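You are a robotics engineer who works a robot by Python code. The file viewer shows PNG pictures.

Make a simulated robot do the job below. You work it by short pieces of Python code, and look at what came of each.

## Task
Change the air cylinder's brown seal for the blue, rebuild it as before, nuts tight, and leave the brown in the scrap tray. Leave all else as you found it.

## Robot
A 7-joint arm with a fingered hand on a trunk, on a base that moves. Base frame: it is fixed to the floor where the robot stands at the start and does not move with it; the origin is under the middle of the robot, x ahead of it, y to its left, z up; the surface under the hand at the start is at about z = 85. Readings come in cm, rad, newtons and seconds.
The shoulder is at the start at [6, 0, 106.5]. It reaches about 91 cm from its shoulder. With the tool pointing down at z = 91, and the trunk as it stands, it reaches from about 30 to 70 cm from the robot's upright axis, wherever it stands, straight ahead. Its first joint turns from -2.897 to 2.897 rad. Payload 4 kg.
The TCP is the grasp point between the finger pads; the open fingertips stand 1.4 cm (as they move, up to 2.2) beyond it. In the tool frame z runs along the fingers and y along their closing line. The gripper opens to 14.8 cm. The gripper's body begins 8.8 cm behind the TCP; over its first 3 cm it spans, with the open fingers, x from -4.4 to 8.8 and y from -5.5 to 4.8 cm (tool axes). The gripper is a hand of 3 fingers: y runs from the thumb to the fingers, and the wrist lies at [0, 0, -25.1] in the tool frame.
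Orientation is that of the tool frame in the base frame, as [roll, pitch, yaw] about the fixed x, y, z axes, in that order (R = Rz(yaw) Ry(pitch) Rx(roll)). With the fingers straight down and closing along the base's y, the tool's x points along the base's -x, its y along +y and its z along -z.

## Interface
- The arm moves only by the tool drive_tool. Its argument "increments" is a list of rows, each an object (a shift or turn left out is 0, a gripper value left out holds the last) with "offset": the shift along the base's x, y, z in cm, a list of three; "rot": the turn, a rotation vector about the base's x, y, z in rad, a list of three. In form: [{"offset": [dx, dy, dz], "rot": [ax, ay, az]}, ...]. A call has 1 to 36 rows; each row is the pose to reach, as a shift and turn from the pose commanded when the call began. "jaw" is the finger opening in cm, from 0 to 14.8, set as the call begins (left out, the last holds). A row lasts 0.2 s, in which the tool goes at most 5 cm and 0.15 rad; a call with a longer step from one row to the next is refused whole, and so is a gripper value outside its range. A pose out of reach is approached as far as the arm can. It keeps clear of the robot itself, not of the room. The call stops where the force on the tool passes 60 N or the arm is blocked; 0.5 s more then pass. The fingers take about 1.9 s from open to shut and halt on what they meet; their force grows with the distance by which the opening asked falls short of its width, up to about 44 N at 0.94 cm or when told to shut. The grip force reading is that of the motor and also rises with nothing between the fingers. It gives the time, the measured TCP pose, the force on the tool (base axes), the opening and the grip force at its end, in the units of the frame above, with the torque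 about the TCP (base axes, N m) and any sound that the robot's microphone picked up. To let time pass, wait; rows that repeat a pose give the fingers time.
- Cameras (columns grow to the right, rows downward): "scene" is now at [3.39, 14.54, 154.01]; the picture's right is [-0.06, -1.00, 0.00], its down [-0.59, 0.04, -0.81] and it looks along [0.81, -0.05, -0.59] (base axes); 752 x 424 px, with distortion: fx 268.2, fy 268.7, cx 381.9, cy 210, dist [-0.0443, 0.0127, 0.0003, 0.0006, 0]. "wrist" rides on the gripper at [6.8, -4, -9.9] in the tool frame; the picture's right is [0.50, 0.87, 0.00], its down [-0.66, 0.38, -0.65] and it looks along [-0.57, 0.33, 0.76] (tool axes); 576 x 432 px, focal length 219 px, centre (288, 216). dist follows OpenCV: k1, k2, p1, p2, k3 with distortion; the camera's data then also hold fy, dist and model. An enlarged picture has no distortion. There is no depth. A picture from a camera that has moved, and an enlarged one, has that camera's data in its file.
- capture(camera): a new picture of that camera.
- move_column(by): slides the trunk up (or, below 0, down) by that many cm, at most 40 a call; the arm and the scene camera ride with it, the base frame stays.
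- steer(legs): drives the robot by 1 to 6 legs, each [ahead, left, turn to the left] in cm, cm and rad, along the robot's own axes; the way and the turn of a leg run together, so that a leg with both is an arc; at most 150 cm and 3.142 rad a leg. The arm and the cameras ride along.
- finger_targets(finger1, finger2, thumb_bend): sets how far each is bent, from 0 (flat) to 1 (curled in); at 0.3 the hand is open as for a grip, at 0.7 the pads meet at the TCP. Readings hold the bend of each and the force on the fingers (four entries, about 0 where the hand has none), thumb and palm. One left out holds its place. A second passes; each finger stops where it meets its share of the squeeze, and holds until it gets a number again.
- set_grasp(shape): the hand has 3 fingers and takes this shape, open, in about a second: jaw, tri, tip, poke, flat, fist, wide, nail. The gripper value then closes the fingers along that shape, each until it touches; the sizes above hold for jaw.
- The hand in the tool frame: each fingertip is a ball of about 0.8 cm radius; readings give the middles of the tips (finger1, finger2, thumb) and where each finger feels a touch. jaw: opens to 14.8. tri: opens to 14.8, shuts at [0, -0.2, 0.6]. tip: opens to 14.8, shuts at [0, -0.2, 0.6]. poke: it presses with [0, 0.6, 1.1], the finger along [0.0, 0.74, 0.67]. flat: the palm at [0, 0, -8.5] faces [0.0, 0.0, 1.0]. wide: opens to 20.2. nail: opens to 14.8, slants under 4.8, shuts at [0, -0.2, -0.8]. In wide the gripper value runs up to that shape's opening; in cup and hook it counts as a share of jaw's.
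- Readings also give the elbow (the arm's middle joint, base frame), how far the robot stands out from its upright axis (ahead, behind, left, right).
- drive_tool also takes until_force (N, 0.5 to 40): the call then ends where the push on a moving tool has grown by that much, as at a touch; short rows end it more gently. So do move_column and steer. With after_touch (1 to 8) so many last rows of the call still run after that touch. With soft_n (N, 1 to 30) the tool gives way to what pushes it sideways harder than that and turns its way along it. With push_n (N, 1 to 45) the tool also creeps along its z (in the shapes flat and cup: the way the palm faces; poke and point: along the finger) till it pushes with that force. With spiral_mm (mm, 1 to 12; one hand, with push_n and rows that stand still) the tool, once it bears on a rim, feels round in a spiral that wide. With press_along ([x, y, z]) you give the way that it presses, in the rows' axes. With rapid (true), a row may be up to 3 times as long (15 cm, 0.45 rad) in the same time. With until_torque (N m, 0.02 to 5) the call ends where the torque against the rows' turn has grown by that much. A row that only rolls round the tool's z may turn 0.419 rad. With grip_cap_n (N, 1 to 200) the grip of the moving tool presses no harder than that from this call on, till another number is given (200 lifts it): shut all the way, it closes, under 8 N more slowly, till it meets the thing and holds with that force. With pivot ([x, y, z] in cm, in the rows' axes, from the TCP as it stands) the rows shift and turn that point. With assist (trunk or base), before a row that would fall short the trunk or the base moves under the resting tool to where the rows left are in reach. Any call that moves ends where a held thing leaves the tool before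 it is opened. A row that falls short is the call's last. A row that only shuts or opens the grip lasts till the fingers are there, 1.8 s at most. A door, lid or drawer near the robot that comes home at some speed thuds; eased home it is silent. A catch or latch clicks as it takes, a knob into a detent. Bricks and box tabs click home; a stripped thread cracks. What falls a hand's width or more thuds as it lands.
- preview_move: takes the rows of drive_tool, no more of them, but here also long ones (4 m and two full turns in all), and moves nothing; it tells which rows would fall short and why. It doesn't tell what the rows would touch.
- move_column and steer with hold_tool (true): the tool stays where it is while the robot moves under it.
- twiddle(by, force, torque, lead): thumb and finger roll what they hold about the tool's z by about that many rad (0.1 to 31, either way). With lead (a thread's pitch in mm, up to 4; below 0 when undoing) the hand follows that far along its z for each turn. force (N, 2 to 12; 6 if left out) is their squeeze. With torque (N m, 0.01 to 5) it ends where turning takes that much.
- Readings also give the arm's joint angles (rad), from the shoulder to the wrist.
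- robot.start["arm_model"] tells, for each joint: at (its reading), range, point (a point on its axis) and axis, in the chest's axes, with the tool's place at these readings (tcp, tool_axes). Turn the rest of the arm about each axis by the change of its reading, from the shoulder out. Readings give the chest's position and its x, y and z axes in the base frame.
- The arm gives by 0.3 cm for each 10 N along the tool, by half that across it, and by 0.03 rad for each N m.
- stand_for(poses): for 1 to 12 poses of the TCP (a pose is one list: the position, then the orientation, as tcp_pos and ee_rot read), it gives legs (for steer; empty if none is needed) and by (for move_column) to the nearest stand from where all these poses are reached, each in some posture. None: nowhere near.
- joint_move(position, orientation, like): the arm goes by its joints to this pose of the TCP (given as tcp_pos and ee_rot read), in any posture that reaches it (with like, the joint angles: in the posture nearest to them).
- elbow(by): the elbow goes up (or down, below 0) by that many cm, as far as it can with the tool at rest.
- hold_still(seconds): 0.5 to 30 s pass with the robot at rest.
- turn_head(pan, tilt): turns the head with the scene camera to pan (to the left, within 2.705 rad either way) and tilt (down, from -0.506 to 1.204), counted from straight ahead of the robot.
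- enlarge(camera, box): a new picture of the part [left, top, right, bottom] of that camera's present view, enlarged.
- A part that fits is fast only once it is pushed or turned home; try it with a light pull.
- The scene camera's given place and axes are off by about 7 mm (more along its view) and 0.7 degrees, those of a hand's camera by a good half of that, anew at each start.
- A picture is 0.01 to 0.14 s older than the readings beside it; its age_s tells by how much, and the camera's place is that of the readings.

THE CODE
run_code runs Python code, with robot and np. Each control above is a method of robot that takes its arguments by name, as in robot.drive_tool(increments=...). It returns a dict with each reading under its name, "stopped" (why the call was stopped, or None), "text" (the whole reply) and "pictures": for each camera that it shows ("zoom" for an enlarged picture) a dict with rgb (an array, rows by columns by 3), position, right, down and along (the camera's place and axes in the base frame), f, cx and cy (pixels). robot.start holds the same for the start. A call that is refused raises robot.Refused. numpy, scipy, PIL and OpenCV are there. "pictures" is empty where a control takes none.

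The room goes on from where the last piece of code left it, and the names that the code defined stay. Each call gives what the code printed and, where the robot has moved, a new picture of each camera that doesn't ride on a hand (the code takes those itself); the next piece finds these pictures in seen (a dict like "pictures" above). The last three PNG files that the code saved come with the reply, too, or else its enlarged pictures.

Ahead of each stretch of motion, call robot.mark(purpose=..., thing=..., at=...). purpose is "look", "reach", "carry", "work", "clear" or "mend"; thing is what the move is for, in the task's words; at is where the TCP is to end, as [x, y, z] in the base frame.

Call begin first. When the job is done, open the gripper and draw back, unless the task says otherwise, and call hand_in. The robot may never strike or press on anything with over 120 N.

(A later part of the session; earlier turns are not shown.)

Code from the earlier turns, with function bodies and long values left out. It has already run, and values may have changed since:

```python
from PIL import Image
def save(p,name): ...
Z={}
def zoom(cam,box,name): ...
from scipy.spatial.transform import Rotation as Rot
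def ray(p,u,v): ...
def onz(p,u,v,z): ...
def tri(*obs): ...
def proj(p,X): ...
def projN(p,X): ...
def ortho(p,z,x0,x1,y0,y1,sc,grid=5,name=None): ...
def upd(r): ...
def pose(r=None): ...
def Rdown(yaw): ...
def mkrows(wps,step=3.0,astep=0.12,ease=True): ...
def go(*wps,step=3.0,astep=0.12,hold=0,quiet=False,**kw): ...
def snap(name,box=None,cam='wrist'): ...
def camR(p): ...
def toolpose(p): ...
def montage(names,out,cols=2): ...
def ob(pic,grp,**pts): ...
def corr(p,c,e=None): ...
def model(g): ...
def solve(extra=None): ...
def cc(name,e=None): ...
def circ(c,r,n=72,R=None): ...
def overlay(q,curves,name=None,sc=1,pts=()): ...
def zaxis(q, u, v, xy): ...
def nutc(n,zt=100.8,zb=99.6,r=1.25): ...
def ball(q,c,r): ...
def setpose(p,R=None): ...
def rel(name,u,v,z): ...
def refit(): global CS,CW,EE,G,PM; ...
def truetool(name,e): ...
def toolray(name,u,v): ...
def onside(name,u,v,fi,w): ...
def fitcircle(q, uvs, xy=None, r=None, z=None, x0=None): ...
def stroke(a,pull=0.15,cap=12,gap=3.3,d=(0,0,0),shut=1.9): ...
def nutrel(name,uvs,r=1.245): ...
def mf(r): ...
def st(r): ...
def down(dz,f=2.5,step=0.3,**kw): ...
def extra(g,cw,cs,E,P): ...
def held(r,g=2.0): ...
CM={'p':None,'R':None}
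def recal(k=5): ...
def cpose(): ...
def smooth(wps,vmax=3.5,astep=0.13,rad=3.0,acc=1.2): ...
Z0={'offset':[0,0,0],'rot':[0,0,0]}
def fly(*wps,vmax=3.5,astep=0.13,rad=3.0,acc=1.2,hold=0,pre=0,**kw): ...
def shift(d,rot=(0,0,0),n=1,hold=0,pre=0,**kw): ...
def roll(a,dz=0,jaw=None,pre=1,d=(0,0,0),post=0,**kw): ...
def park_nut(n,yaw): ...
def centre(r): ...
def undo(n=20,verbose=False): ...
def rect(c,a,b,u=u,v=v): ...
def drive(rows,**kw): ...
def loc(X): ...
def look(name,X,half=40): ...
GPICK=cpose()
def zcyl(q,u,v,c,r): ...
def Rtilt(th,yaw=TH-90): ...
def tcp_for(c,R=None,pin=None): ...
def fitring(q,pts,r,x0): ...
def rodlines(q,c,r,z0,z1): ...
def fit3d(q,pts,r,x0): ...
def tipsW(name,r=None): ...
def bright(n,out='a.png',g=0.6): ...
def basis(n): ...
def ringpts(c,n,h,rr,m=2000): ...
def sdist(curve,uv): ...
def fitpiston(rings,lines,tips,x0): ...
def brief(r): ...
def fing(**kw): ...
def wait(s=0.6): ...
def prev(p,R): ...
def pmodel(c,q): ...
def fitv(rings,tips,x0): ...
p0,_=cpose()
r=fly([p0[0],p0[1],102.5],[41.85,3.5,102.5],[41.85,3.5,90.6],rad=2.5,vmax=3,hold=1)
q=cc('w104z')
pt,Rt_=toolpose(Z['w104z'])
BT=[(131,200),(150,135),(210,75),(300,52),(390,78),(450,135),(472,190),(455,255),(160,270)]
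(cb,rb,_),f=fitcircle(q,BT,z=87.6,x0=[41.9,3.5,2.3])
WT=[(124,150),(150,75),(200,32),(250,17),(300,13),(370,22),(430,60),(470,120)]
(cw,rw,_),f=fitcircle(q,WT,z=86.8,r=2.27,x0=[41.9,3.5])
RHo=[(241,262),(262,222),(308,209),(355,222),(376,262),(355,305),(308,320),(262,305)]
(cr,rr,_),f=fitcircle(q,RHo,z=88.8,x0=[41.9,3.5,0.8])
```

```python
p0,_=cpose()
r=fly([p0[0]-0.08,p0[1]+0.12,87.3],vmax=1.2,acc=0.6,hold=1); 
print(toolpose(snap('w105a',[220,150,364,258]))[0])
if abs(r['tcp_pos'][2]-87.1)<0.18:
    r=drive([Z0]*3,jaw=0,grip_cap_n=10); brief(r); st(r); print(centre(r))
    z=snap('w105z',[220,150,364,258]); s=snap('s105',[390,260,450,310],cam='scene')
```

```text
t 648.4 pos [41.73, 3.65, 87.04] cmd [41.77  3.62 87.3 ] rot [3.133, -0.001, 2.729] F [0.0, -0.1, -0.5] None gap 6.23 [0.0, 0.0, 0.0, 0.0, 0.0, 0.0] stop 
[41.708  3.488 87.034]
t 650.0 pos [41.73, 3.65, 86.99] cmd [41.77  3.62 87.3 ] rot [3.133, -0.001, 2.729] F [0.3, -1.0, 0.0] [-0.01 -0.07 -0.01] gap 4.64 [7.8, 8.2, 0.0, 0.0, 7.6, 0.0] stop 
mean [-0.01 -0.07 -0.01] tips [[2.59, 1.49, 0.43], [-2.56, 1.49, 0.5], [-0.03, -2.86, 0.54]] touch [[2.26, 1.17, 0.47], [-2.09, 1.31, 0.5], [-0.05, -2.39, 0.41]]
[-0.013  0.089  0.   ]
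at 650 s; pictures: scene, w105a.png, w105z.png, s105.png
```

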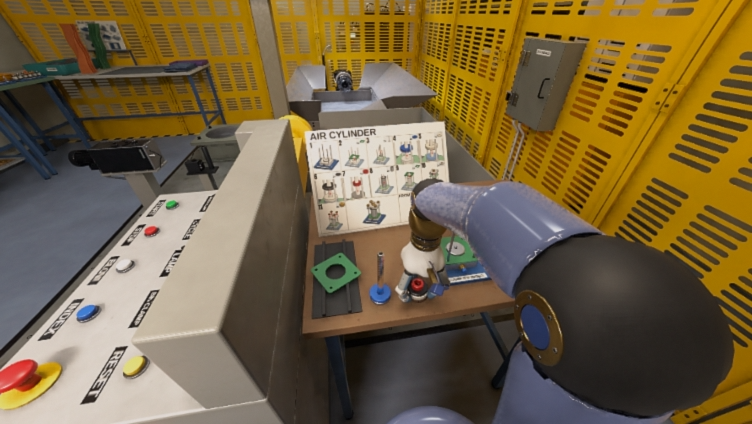

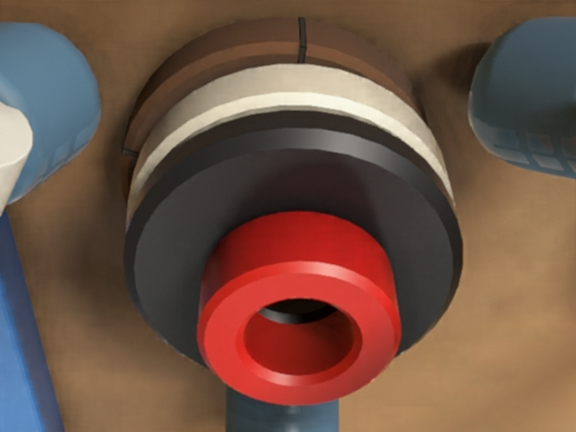

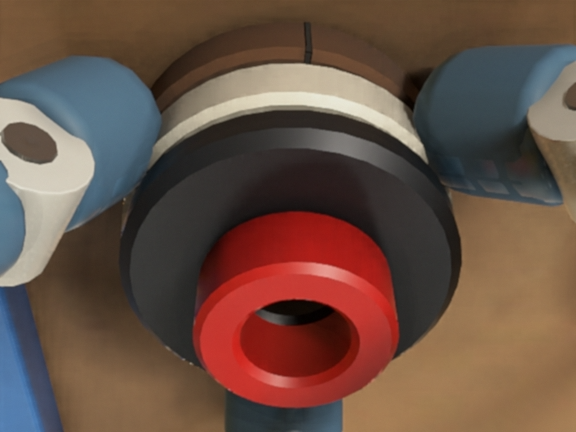

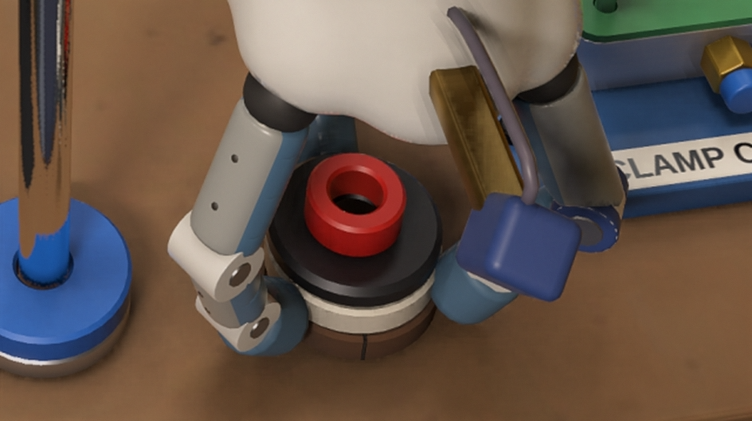

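```python
p0,_=cpose()
robot.mark(purpose='carry',thing='white ring, black disc and red collar',at=[41.3,12.2,91])
rows=[{'offset':[0,0,z]} for z in (0.2,0.6,1.2,2.0,2.6,2.6)]
r=drive(rows); brief(r); st(r)
z=snap('w106z',[220,130,364,258]); s=snap('s106',[390,255,450,310],cam='scene')
```

```text
t 651.6 pos [41.63, 3.63, 89.75] cmd [41.77  3.62 89.9 ] rot [3.133, 0.0, 2.729] F [-0.3, -0.9, -2.2] None gap 4.61 [7.6, 7.9, 0.0, 0.1, 7.3, 0.1] stop 
mean None tips [[2.59, 1.49, 0.43], [-2.56, 1.49, 0.5], [-0.03, -2.86, 0.54]] touch [[2.18, 1.07, 0.44], [-2.14, 1.34, 0.49], [-0.07, -2.28, 0.53]]
at 652 s; pictures: scene, w106z.png, s106.png
```

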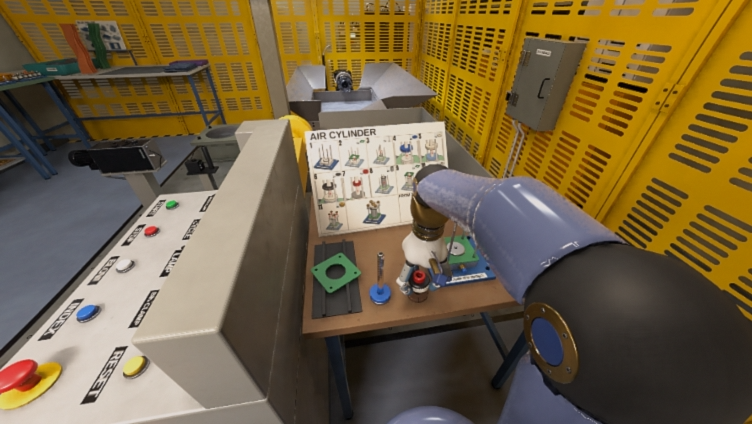

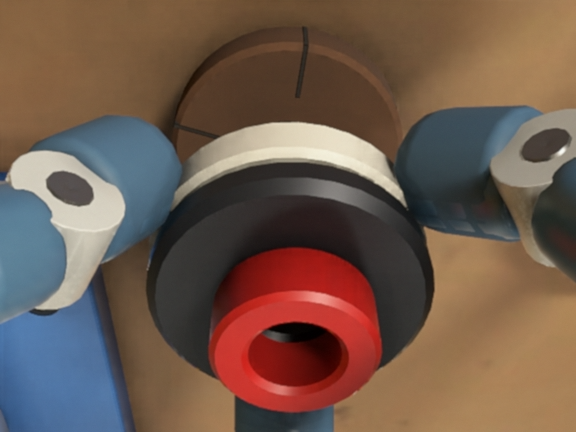

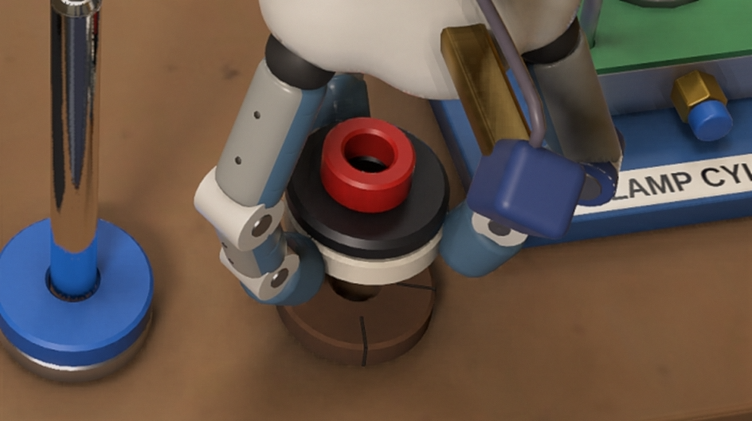

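```python
q=cc('w106z'); pt,Rt_=toolpose(Z['w106z'])
def intool(pts,zt,**kw):
    (c,rr,zz),f=fitcircle(q,pts,z=pt[2]-zt,x0=[pt[0],pt[1]]+([] if 'r' in kw else [2.0]),**kw); v=Rt_.inv().apply(np.r_[c,zz]-pt); print(np.round(c-pt[:2],3),v,round(float(rr),3),f); return v
HW=intool([(183,168),(215,140),(255,126),(292,122),(335,128),(370,144),(396,168)],1.11,r=2.43)
HK=intool([(156,290),(175,245),(225,207),(290,195),(355,207),(405,247),(424,290),(410,340)],-0.59)
HR=intool([(241,357),(260,328),(295,319),(330,328),(348,357),(330,388),(295,398),(260,388)],-1.79)
p0,_=cpose()
r=fly([p0[0],p0[1],103.2],[41.3,12.23,103.2],[41.3,12.23,101.0],rad=1.6,vmax=2.2,acc=0.6,hold=2); st(r)
z2=snap('w107f',[250,80,332,150]); z=snap('w107z',[220,130,364,258]); s=snap('s107',[350,225,412,310],cam='scene')
```

```text
[0.003 0.129] [0.048 0.111 1.111] 2.43 [-0.024  0.016 -0.     0.003  0.01   0.003 -0.02 ]
[0.157 0.138] [-0.087  0.194 -0.589] 2.277 [-0.012 -0.008  0.022  0.008  0.007 -0.038  0.004  0.017]
[0.189 0.209] [-0.086  0.282 -1.788] 0.879 [-0.026  0.014  0.019  0.003 -0.035  0.009  0.031 -0.015]
t 654.9 pos [41.34, 12.26, 100.9] cmd [ 41.3   12.23 101.  ] rot [3.133, -0.001, 2.729] F [1.6, 0.0, -1.3] [-0.08 -0.15 -1.57] gap 4.61 [8.0, 8.7, 0.1, 0.0, 7.1, 0.0] stop 
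mean [-0.08 -0.15 -1.57] tips [[2.59, 1.49, 0.43], [-2.56, 1.49, 0.5], [-0.03, -2.86, 0.54]] touch [[2.09, 1.21, 0.47], [-2.13, 1.39, 0.53], [-0.05, -2.27, 0.54]]
at 655 s; pictures: scene, w107f.png, w107z.png, s107.png
```

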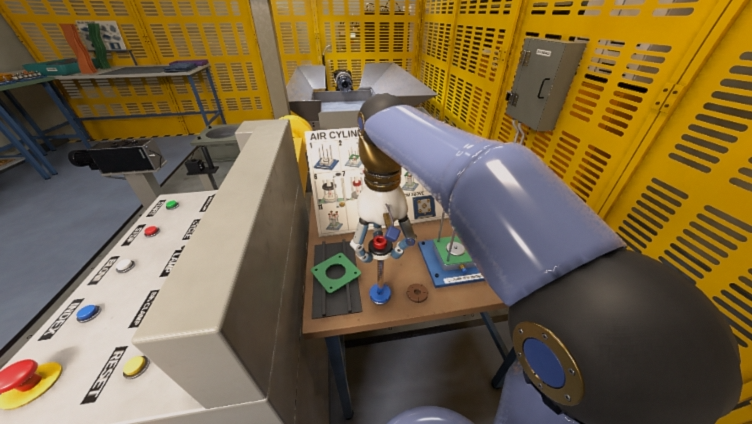

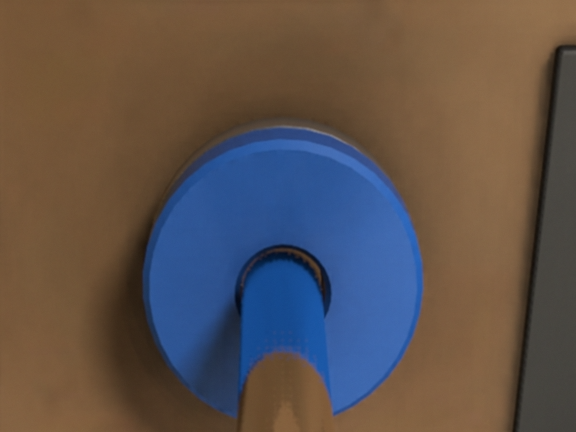

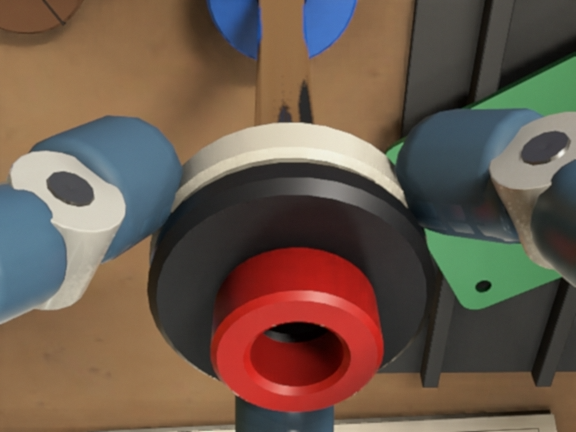

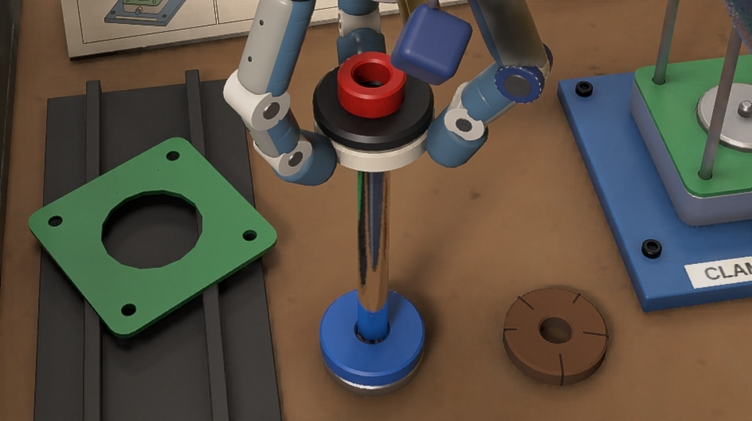

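```python
qf=cc('w107f'); pt,Rt_=toolpose(Z['w107f'])
(cf,rf,_),f=fitcircle(qf,[(149,280),(165,218),(215,168),(285,151),(355,172),(402,225),(418,285),(400,345),(350,400),(220,402),(168,350)],z=86.7,x0=[41.3,12.2,2.3]); print('blue',cf,rf,f)
(c2,r2,_),f=fitcircle(qf,[(243,295),(255,268),(284,257),(312,268),(324,295)],z=86.7,r=0.7,x0=[41.3,12.2]); print('rod',c2,f)
hw=pt+Rt_.apply(HW); hk=pt+Rt_.apply(HK); print(hw,hk)
d=c2+[0.1,0.01]-(hw[:2]*0.7+hk[:2]*0.3); print(d)
```

```text
blue [41.32  12.164] 2.315110650197461 [ 0.026  0.038  0.002 -0.036 -0.025 -0.004  0.051 -0.007  0.001 -0.025 -0.02 ]
rod [41.405 12.186] [ 0.011  0.008 -0.011  0.005  0.013]
[41.348 12.166 99.832] [ 41.502  12.174 101.532]
[0.111 0.028]
at 655 s; pictures: none, as the robot has not moved
```

```python
robot.mark(purpose='work',thing='white ring, black disc and red collar',at=[41.35,12.25,91])
rows=[{'offset':[0.05,0.02,-0.25*(k+1)]} for k in range(18)]
r=drive(rows,until_force=3.5); brief(r); st(r)
z=snap('w108z',[220,150,364,278]); s=snap('s108',[350,225,412,310],cam='scene')
```

```text
t 658.9 pos [41.3, 12.28, 96.26] cmd [41.35 12.25 96.5 ] rot [3.133, -0.001, 2.729] F [0.0, 0.2, -1.5] None gap 4.61 [7.9, 8.8, 0.0, 0.0, 7.1, 0.0] stop 
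mean None tips [[2.59, 1.49, 0.43], [-2.56, 1.49, 0.5], [-0.03, -2.86, 0.54]] touch [[2.12, 1.31, 0.54], [-2.13, 1.23, 0.54], [-0.12, -2.3, 0.54]]
at 659 s; pictures: scene, w108z.png, s108.png
```

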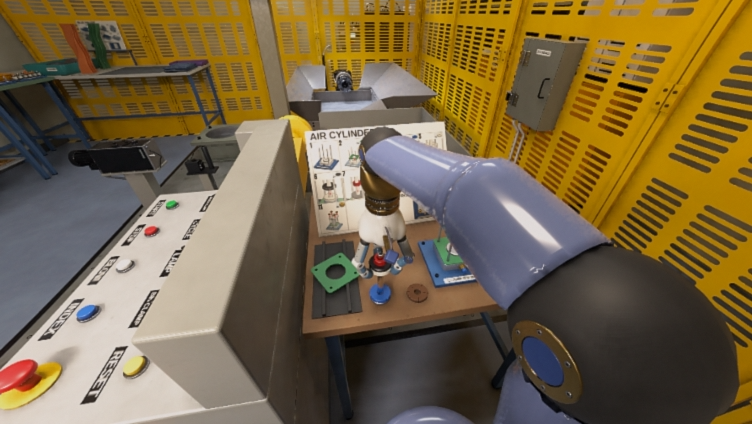

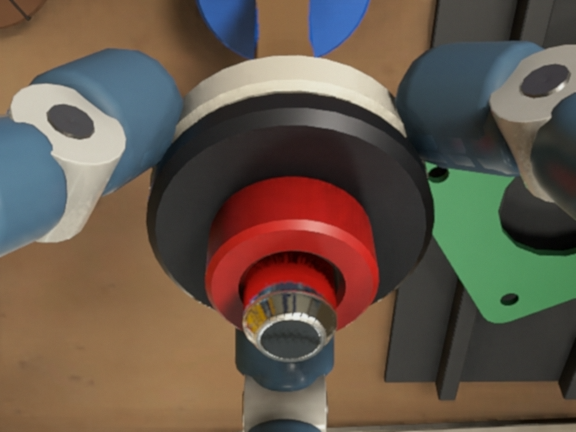

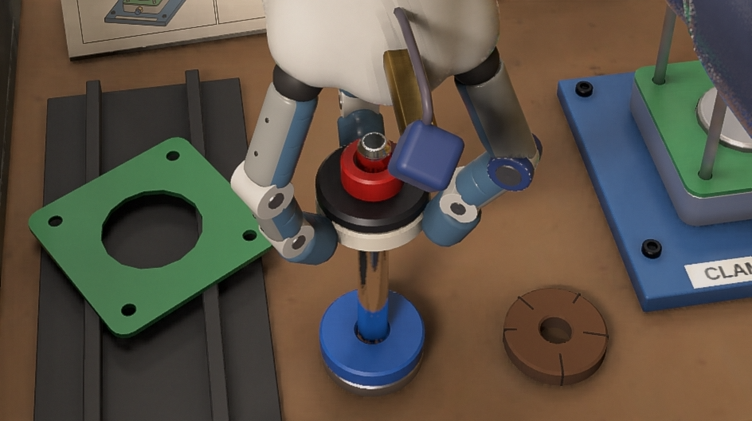

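```python
p0,_=cpose()
r=fly([p0[0],p0[1],91.1],vmax=0.5,acc=0.5,until_force=4.5); st(r)
if not r['stopped']:
    robot.mark(purpose='clear',thing='white ring, black disc and red collar',at=[41.35,12.25,91.1])
    r=shift([0,0,0],jaw=5.6); st(r)
z=snap('w109z',[220,100,364,248]); s=snap('s109',[350,255,412,315],cam='scene')
```

```text
t 661.7 pos [41.29, 12.23, 90.82] cmd [41.35 12.25 91.1 ] rot [3.133, -0.001, 2.729] F [0.4, 0.7, -1.5] None gap 4.48 [8.0, 8.5, 0.0, 0.1, 6.6, 0.0] stop 
mean None tips [[2.52, 1.49, 0.47], [-2.56, 1.49, 0.5], [-0.03, -2.86, 0.54]] touch [[2.02, 1.19, 0.46], [-2.13, 1.37, 0.47], [-0.1, -2.22, 0.5]]
t 663.0 pos [41.28, 12.24, 90.94] cmd [41.35 12.25 91.1 ] rot [3.133, 0.0, 2.729] F [-0.1, -0.4, -1.3] [-0.11  0.16 -0.45] gap 5.54 [0.0, 0.0, 0.0, 0.1, 0.1, 0.0] stop 
mean [-0.11  0.16 -0.45] tips [[2.96, 1.78, 0.64], [-3.12, 1.75, 0.63], [0.0, -3.61, 0.59]] touch None
at 663 s; pictures: scene, w109z.png, s109.png
```

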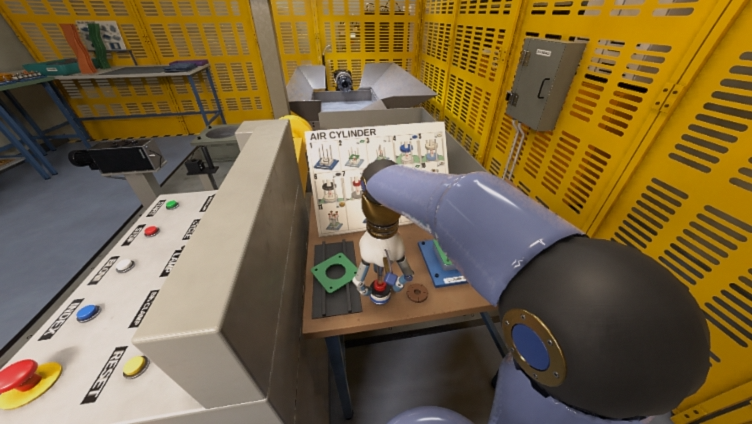

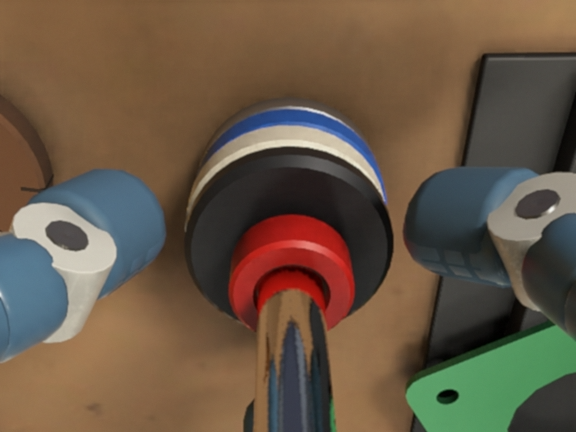

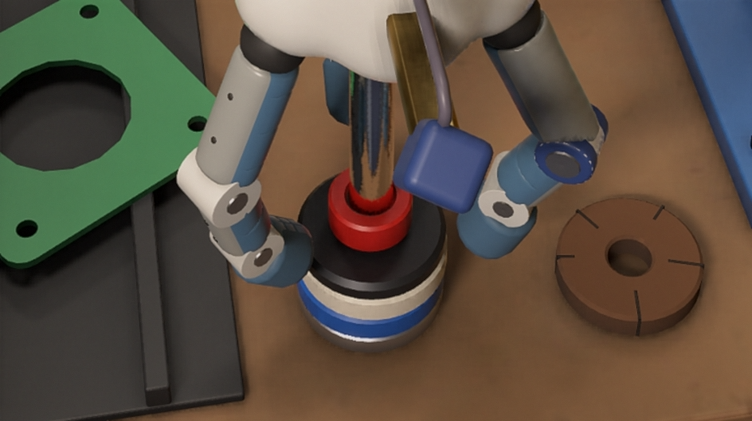

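```python
z0=snap('w110a',[250,140,334,203])
robot.mark(purpose='work',thing='red collar',at=[41.35,12.25,90.8])
r=shift([0,0,0.85],jaw=4.0,n=1)
r=drive([Z0]*2,jaw=0,grip_cap_n=10); brief(r); st(r); print(centre(r))
z=snap('w110z',[220,130,364,248]); s=snap('s110',[350,255,412,315],cam='scene')
```

```text
t 663.7 pos [41.3, 12.36, 91.82] cmd [41.35 12.25 91.95] rot [3.133, 0.0, 2.729] F [-0.3, -0.3, -0.1] None gap 4.39 [0.0, 0.1, 0.1, 0.0, 0.0, 0.0] stop 
t 666.3 pos [41.44, 12.26, 91.66] cmd [41.35 12.25 91.95] rot [3.133, -0.001, 2.729] F [-0.8, 0.3, 0.0] [-0.34 -0.16  0.17] gap 0.99 [9.0, 8.9, 0.0, 0.0, 9.3, 0.0] stop 
mean [-0.34 -0.16  0.17] tips [[1.16, 0.64, 0.54], [-1.13, 0.64, 0.61], [-0.03, -1.25, 0.42]] touch [[0.57, 0.38, 0.63], [-0.62, 0.4, 0.65], [-0.05, -0.72, 0.49]]
[ 0.027 -0.018  0.   ]
at 666 s; pictures: scene, w110a.png, w110z.png, s110.png
```

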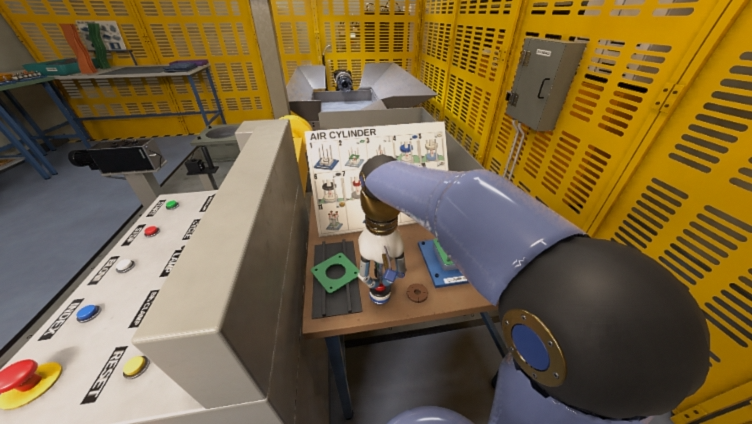

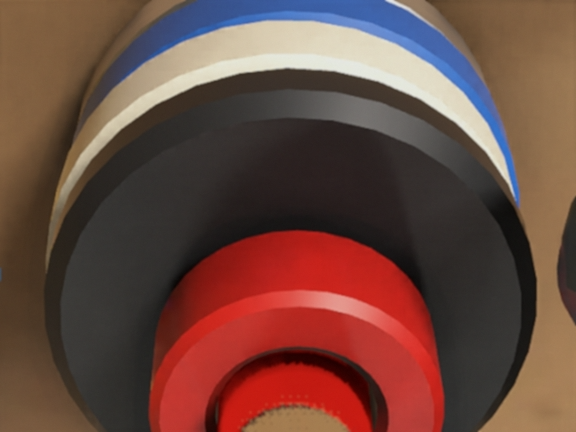

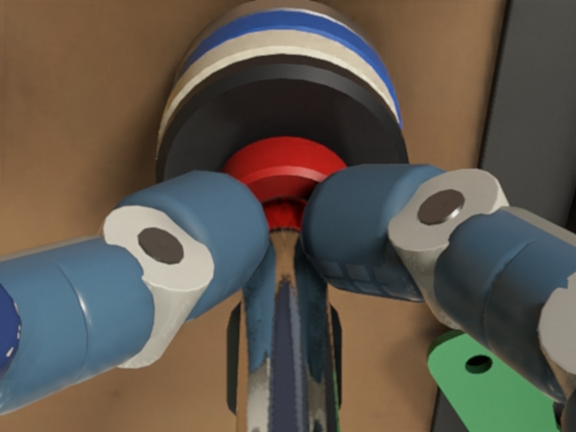

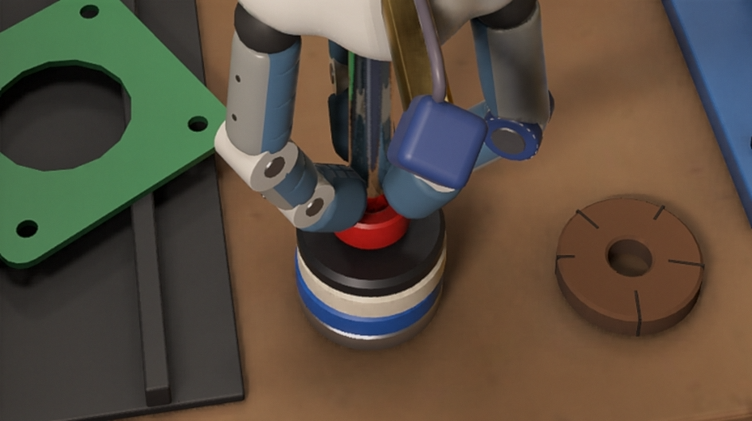

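```python
rows=[Z0]*1+[{'offset':[0,0,-0.15*(k+1)]} for k in range(14)]
r=drive(rows,jaw=1.35,grip_cap_n=30,until_force=22); brief(r); st(r); print([l for l in r['text'].split('\n') if 'stop' in l or 'heard' in l])
z=snap('w111z',[220,130,364,248]); s=snap('s111',[350,255,412,315],cam='scene')
```

```text
t 669.3 pos [41.36, 12.33, 91.37] cmd [41.35 12.25 91.37] rot [3.126, 0.004, 2.727] F [1.1, 1.2, 4.1] None gap 1.15 [1.8, 4.0, 0.0, 0.0, 0.4, 0.0] stop stopped in row 12: the force on the tool changed by as much as was ask
   ## heard: snap
mean None tips [[1.3, 0.87, 0.66], [-1.14, 0.98, 0.72], [0.06, -1.3, 0.62]] touch [[0.95, 0.77, 1.46], [-1.09, 0.81, 1.57], [0.02, -0.64, 0.6]]
['heard: snap', "stopped in row 12: the force on the tool changed by as much as was asked; the commanded pose now lies on the row's line, as far along as the tool got"]
at 669 s; pictures: scene, w111z.png, s111.png
```

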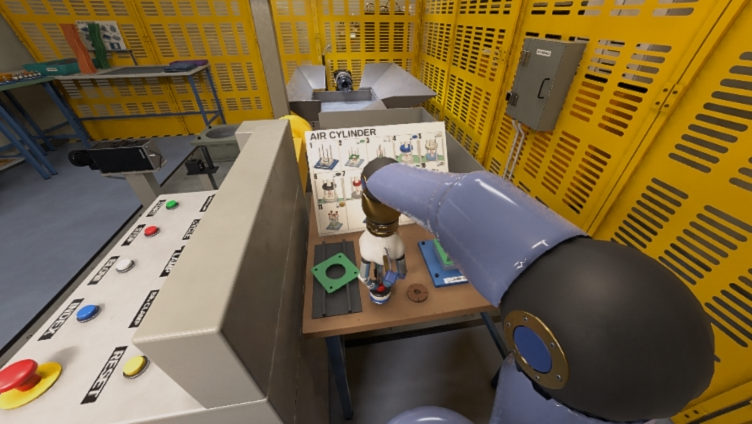

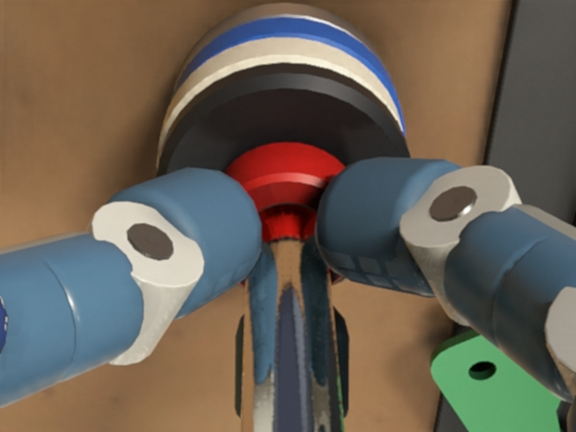

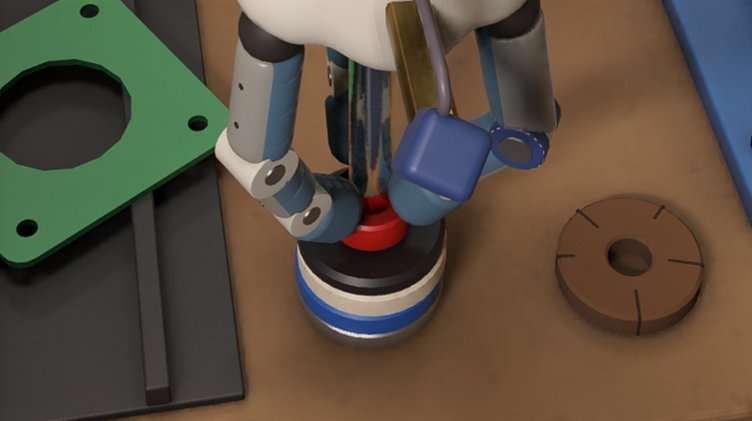

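```python
p0,_=cpose()
robot.mark(purpose='reach',thing='piston',at=[41.4,12.25,98.3])
r=fly([p0[0]+0.02,p0[1],98.35],jaw=2.8,vmax=2.2,acc=0.8,hold=1); st(r)
z=snap('w112z',[250,160,334,223]); s=snap('s112',[362,272,402,308],cam='scene')
```

```text
t 671.6 pos [41.36, 12.14, 98.06] cmd [41.37 12.25 98.35] rot [3.129, 0.003, 2.728] F [0.4, 0.9, -0.3] None gap 2.74 [0.0, 0.0, 0.0, 0.1, 0.1, 0.0] stop 
mean None tips [[1.91, 1.08, 0.61], [-1.92, 1.1, 0.63], [0.0, -2.17, 0.62]] touch None
at 672 s; pictures: scene, w112z.png, s112.png
```

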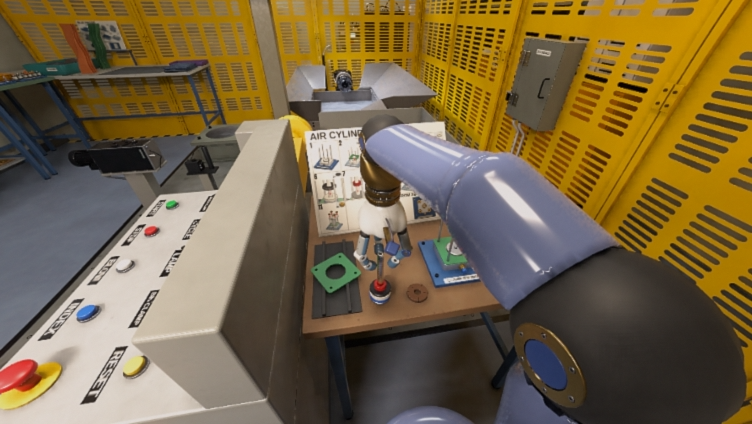

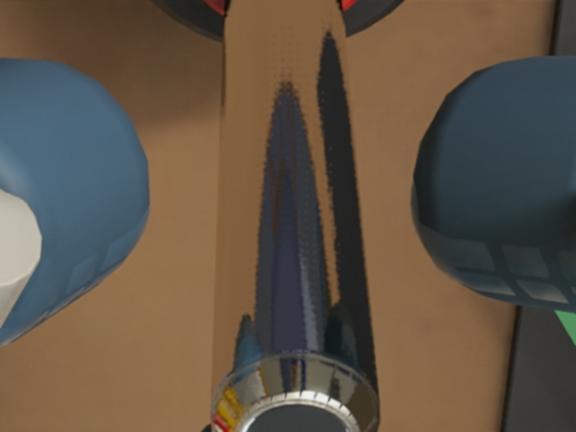

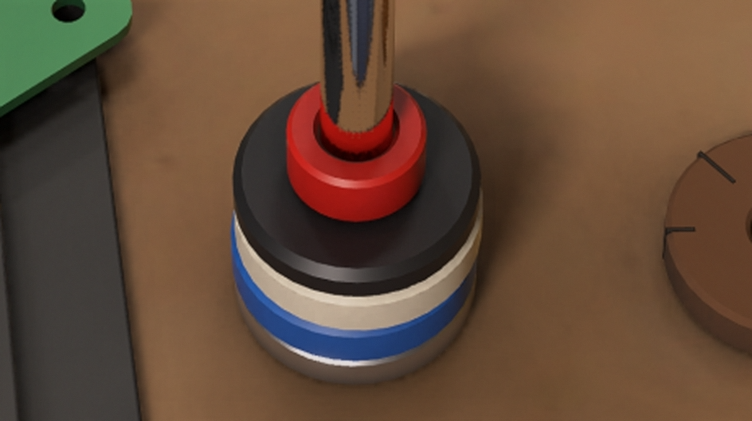

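```python
r=drive([Z0]*3,jaw=0,grip_cap_n=18); brief(r); st(r); print(centre(r))
ZP=r['tcp_pos'][2]
robot.mark(purpose='carry',thing='piston',at=[52.3,-7.95,102.4])
if held(r,0.5):
    e0=CM['p']-pose()[0]; c0_=r['chest position'][2]
    r=upd(robot.move_column(by=19)); brief(r); st(r)
    CM['p']=CM['p']+[0,0,r['chest position'][2]-c0_]; print(CM['p'],pose()[0],r['chest position'])
p=snap('w113')
```

```text
t 673.4 pos [41.35, 12.13, 98.04] cmd [41.37 12.25 98.35] rot [3.129, 0.001, 2.728] F [0.3, -0.6, 0.4] [-0.33 -0.49  0.27] gap 0.73 [11.5, 10.7, 0.0, 0.0, 11.9, 0.0] stop 
mean [-0.33 -0.49  0.27] tips [[1.06, 0.57, 0.58], [-1.11, 0.7, 0.56], [0.01, -0.93, 0.65]] touch [[0.54, 0.4, 0.56], [-0.64, 0.52, 0.66], [0.06, -0.49, 0.59]]
[0.138 0.114 0.   ]
t 675.4 pos [41.46, 12.12, 108.39] cmd [41.37 12.25 98.35] rot [3.129, 0.001, 2.728] F [-0.1, -0.1, 0.3] None gap 0.67 [0.0, 0.0, 0.1, 0.1, 0.0, 0.1] stop the held thing left the tool; the commanded pose is now the measured o
mean None tips [[0.88, 0.22, 0.41], [-0.69, 0.56, 0.3], [0.04, -0.28, 0.2]] touch None
[ 41.37  12.25 107.83] [ 41.46  12.12 108.39] [-0.01, 0.01, 100.1]
at 675 s; pictures: scene, w113.png
```

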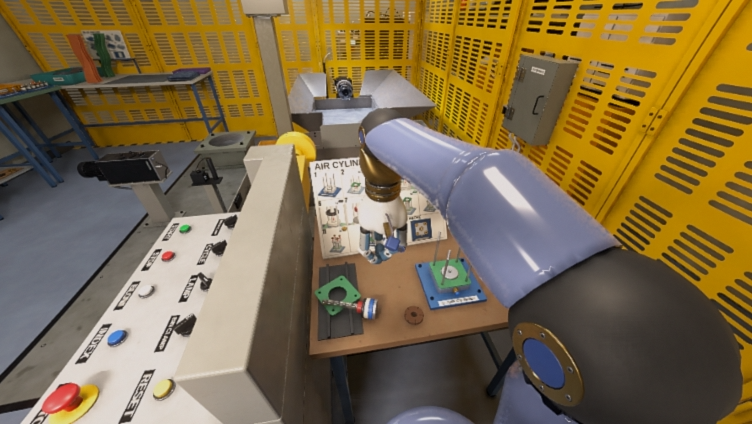

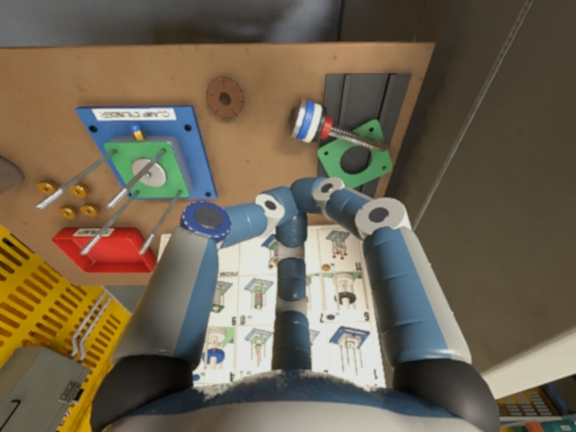

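```python
CM['p'],CM['R']=pose(r); print(r['text'])
z=snap('w113z',[275,80,415,185]); s=snap('s113',[305,265,405,340],cam='scene')
```

```text
time: 675.4
tcp_pos: [41.46, 12.12, 108.39]
ee_rot: [3.129, 0.001, 2.728]
ft_force: [-0.1, -0.1, 0.3]
torque: [0.0, -0.03, -0.03]
finger_gap: 0.67
finger_force: 18.0
shape: tip
bend: [0.71, 0.71, 0.71]
finger forces: [0.0, 0.0, 0.1, 0.1, 0.0, 0.1]
fingertips: [[0.88, 0.22, 0.41], [-0.69, 0.56, 0.3], [0.04, -0.28, 0.2]]
joint angles: [-0.286, 0.031, 0.042, 1.658, 0.007, 1.443, -0.831]
elbow: [10.55, 1.39, 133.48]
trunk travel left (down, up): [-43.6, 15.4]
robot x, y, heading: [-0.09, 0.24, -0.003]
stands out: [47.0, 28.5, 32.8, 26.1]
chest position: [-0.01, 0.01, 100.1]
chest axes: [[1.0, 0.0, 0.0002], [0.0, 1.0, 0.0], [-0.0002, 0.0, 1.0]]
head pan, tilt: [-0.059, 0.632]
stopped: the held thing left the tool; the commanded pose is now the measured one
at 676 s; pictures: w113z.png, s113.png
```

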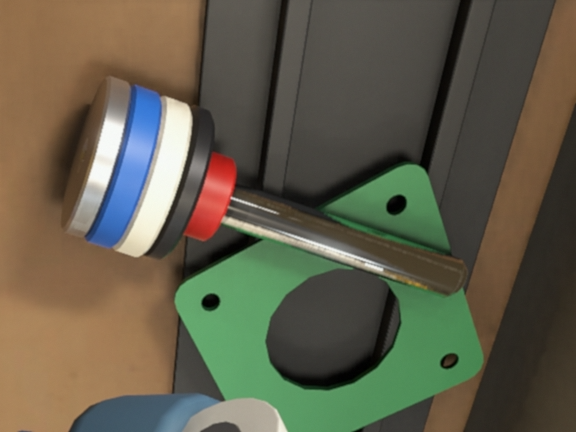

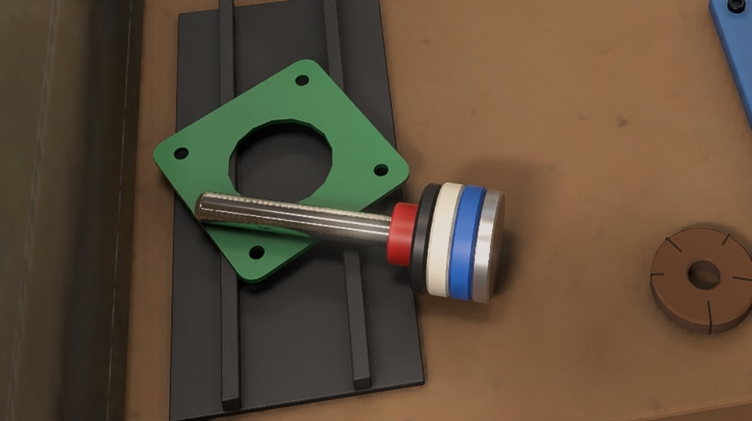

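```python
z=snap('w113t',[360,125,400,165]); z2=snap('w113b',[282,90,346,150]); s=snap('s113b',[322,290,382,324],cam='scene')
```

```text
at 676 s; pictures: w113t.png, w113b.png, s113b.png
```

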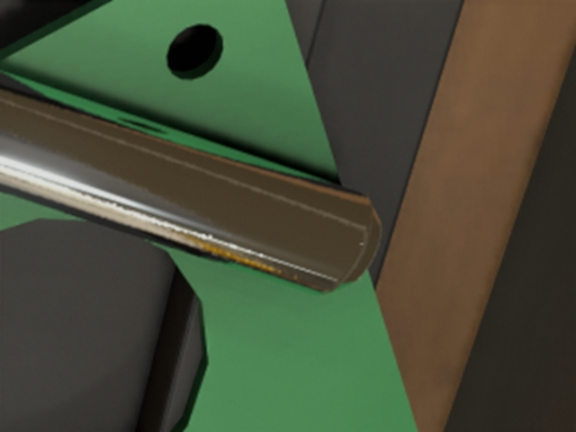

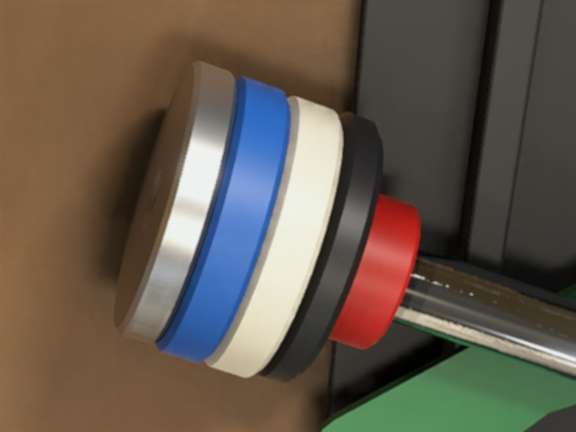

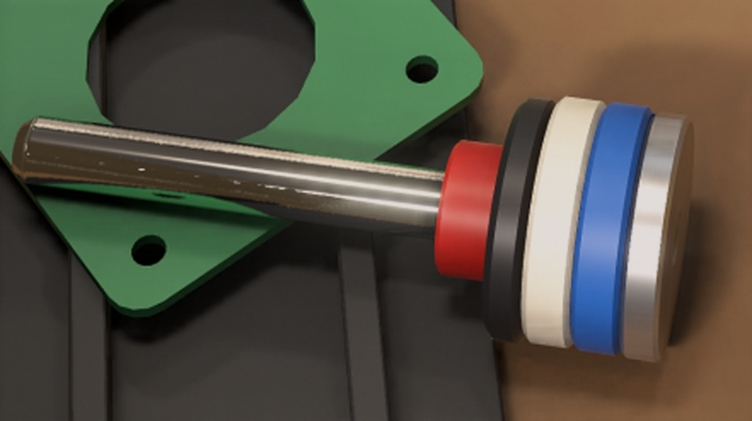

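```python
qt=cc('w113t'); qb=cc('w113b'); qs=cc('s113b')
print('tip',tri((qt,350,243),(qs,30,150))); print('base',tri((qb,155,195),(qs,678,238)))
for zz in (86.6,86.9,87.2): print(zz,onz(qt,350,243,zz),onz(qs,30,150,zz))
print(onz(qb,155,195,87.45),onz(qs,678,238,87.45))
print('gasket hole NL',tri((qt,195,52),(qs,148,249)), [onz(qt,195,52,zz) for zz in (86.0,86.3)],[onz(qs,148,249,zz) for zz in (86.0,86.3)])
# rod width gives range
for (a,b) in [((365,196),(330,292)),((0,88),(0,190))]:
    d1=ray(qt,*a)[1]; d2=ray(qt,*b)[1]; print(1.4/np.arccos(d1@d2))
print(np.linalg.norm(onz(qt,350,243,86.9)-qt['position']), GPICK)
ortho(cc('w113'),86.2,33,58,2,38,26,name='o.png')
```

```text
tip (array([45.193, 26.748, 87.663]), [0.04, 0.04])
base (array([42.326, 13.123, 87.723]), [0.07, 0.07])
86.6 [45.639 27.325 86.6  ] [45.9   26.942 86.6  ]
86.9 [45.521 27.171 86.9  ] [45.691 26.88  86.9  ]
87.2 [45.403 27.017 87.2  ] [45.481 26.819 87.2  ]
[42.427 13.207 87.45 ] [42.481 13.052 87.45 ]
gasket hole NL (array([43.236, 24.154, 86.803]), [0.01, 0.01]) [array([43.496, 24.493, 86.   ]), array([43.4  , 24.369, 86.3  ])] [array([43.757, 24.278, 86.   ]), array([43.56, 24.23, 86.3 ])]
40.04570625260656
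37.78510704100082
37.150261803691556 (array([48.278, 22.992, 87.01 ]), Rotation.from_matrix(array([[-0.804, -0.594, -0.   ],
                            [-0.594,  0.804,  0.   ],
                            [ 0.   ,  0.   , -1.   ]])))
at 676 s; pictures: o.png
```

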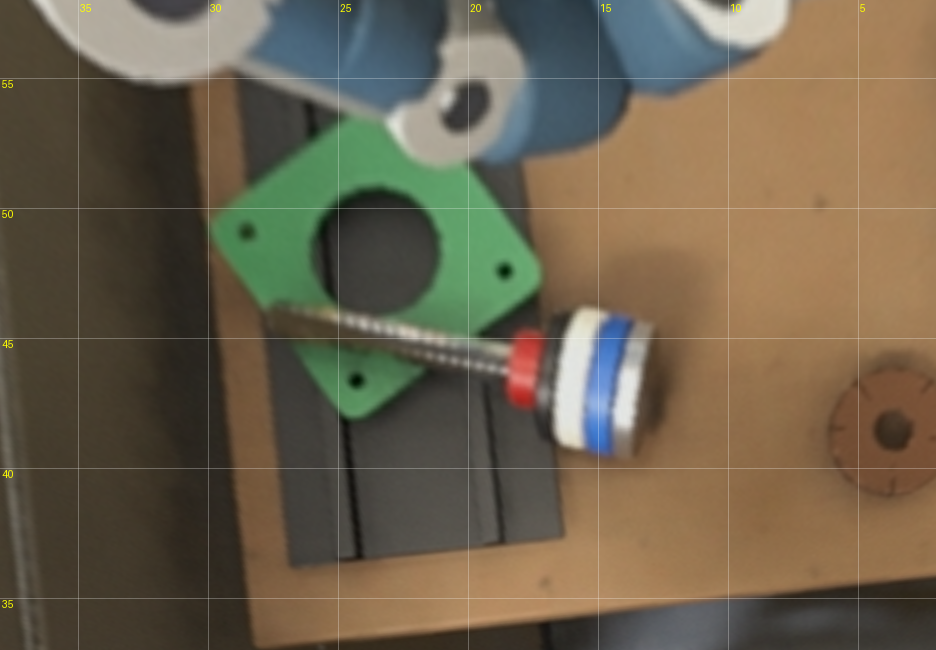

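```python
s=snap('s113f',cam='scene')
Image.fromarray(Z['s83']['rgb']).crop((100,90,400,424)).resize((900,1002),Image.BICUBIC).save('a.png')
Image.fromarray(Z['s113f']['rgb']).crop((100,90,400,424)).resize((900,1002),Image.BICUBIC).save('b.png')
print(Z['s83']['position'],Z['s113f']['position'],[k for k in Z if Z[k]['cam']=='scene'][:12])
```

```text
[  3.39  14.54 138.2 ] [  3.39  14.54 147.59] ['s_cyl', 's_mat', 's_hand', 's_67', 's_all', 's1_sheet', 's2_hand', 's4_hand', 's9', 's10', 's22', 's25']
at 676 s; pictures: s113f.png, a.png, b.png
```

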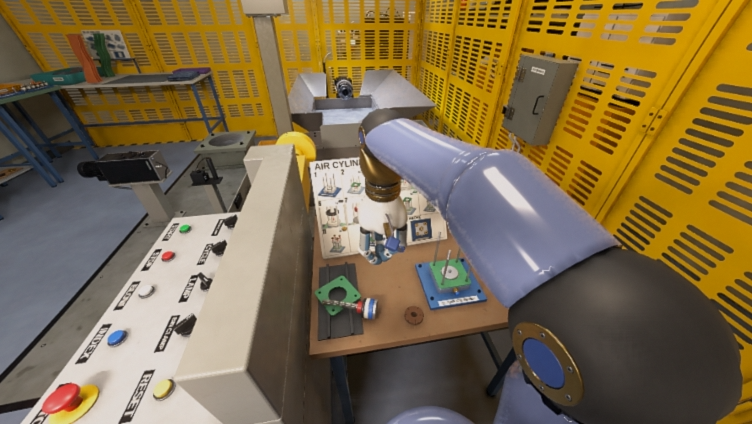

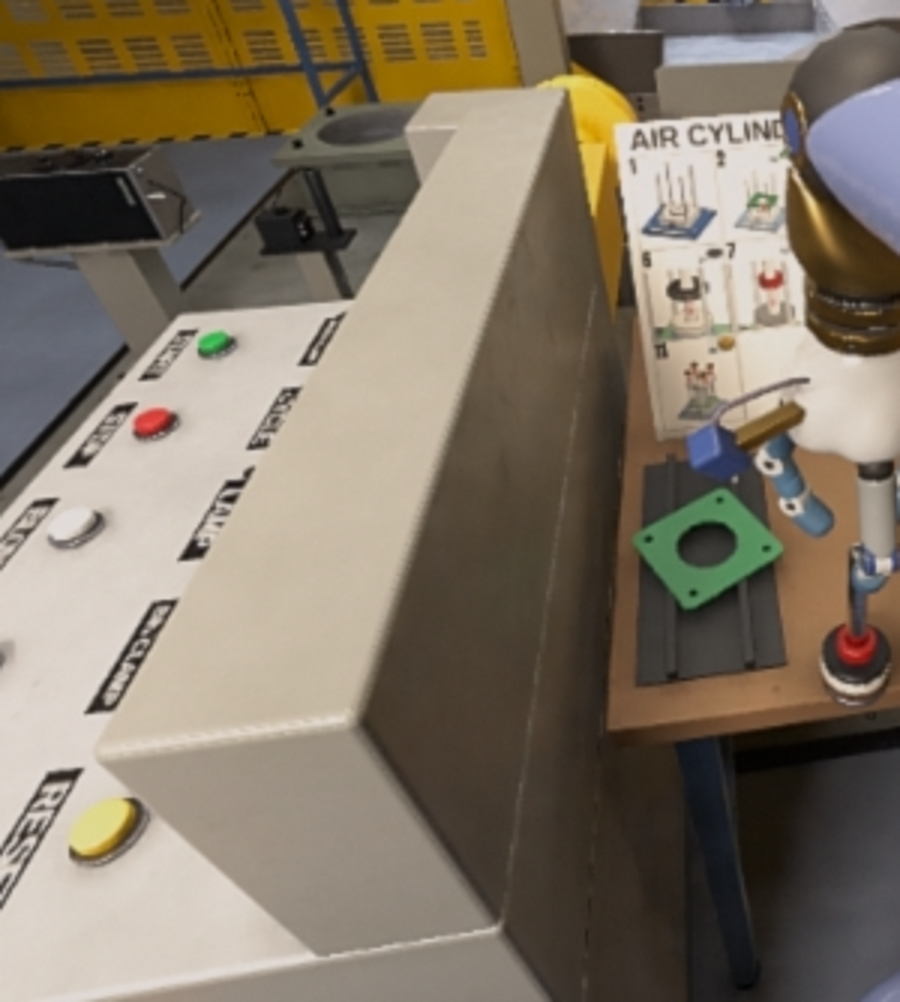

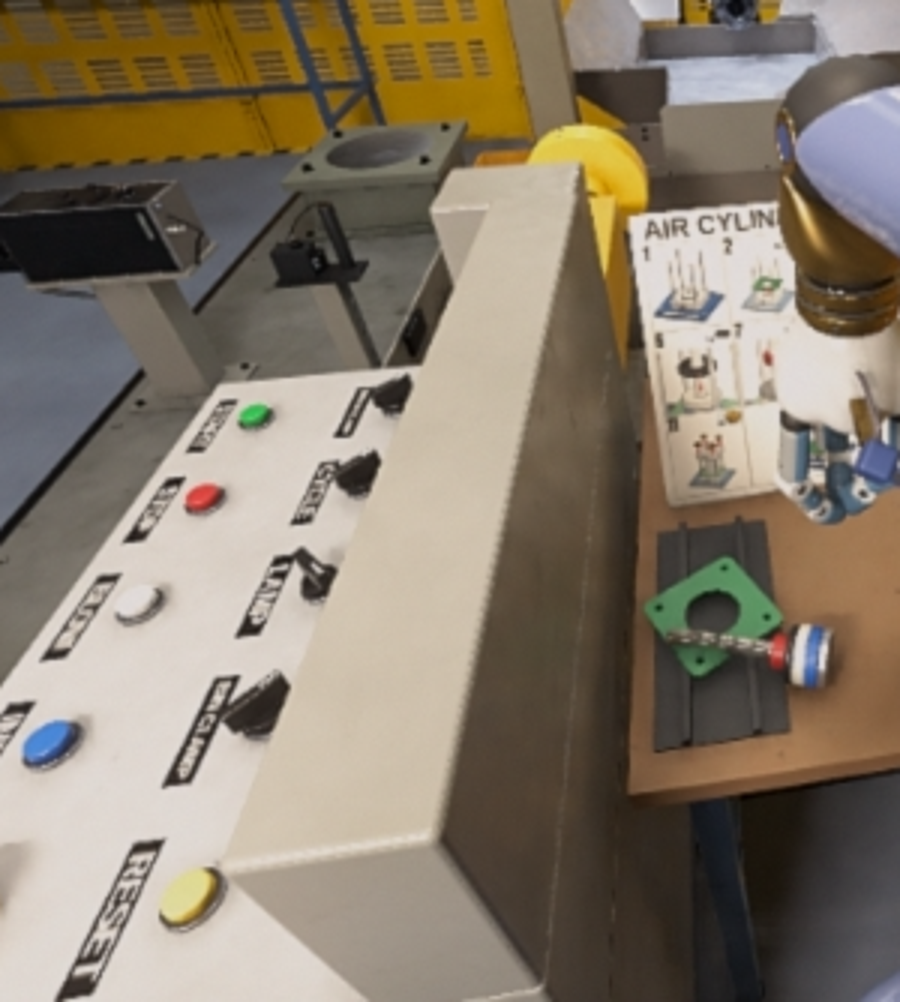

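```python
qa=cc('s83'); qb_=cc('s113f'); f=lambda u,v:(100+u/3-0.33,90+v/3-0.33)
for nm,a,b in [('near top',(358,718),(440,840)),('far top',(568,91),(582,165)),('near seam',(502,926),(544,988))]:
    print(nm,tri((qa,*f(*a)),(qb_,*f(*b))))
ua=np.radians(78.2); u=np.array([np.cos(ua),np.sin(ua),0]); ax=np.cross(u,[0,0,1])  # turning about ax raises the tip
PB=np.array([42.45,13.15,87.42]); PR=np.array([*PB[:2],85.0])
print(ax, Rot.from_rotvec(ax*0.5).apply(u))
def prevpath(poses):
    p0,R0=cpose(); rows=[{'offset':list(map(float,np.array(p)-p0)),'rot':list(map(float,(R*R0.inv()).as_rotvec()))} for p,R in poses]
    return robot.preview_move(increments=rows)['text']
for nm,yaw,pin,h in [('O2',-191.8,np.array([0,0.6,0.6]),9.5),('O3',78.2,np.array([0,-0.8,0.6]),10.5)]:
    R0_=Rdown(yaw); t0=PB+u*h-R0_.apply(pin)
    poses=[([41.5,12,108],Rdown(-23.5+(yaw+23.5)*0.5)),(t0+[0,0,10],R0_),(t0,R0_)]
    for th in (15,30,45,60,70,80,90):
        Q=Rot.from_rotvec(ax*np.radians(th)); poses.append((PR+Q.apply(t0-PR),Q*R0_))
    print(nm,prevpath(poses))
```

```text
near top (array([ 18.444,  30.094, 112.554]), [0.02, 0.02])
far top (array([100.822,  42.09 , 107.427]), [0.01, 0.01])
near seam (array([18.706, 30.342, 92.73 ]), [0.03, 0.03])
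[ 0.979 -0.204  0.   ] [0.179 0.859 0.479]
O2 every row is in reach
fingertips at the last pose, as now bent (base frame): [[42.9, 10.6, 94.8], [41.0, 10.9, 94.6], [41.9, 10.7, 95.5]]
O3 every row is in reach
fingertips at the last pose, as now bent (base frame): [[40.8, 11.1, 94.5], [40.6, 11.0, 96.4], [41.5, 10.8, 95.5]]
at 676 s; pictures: scene
```

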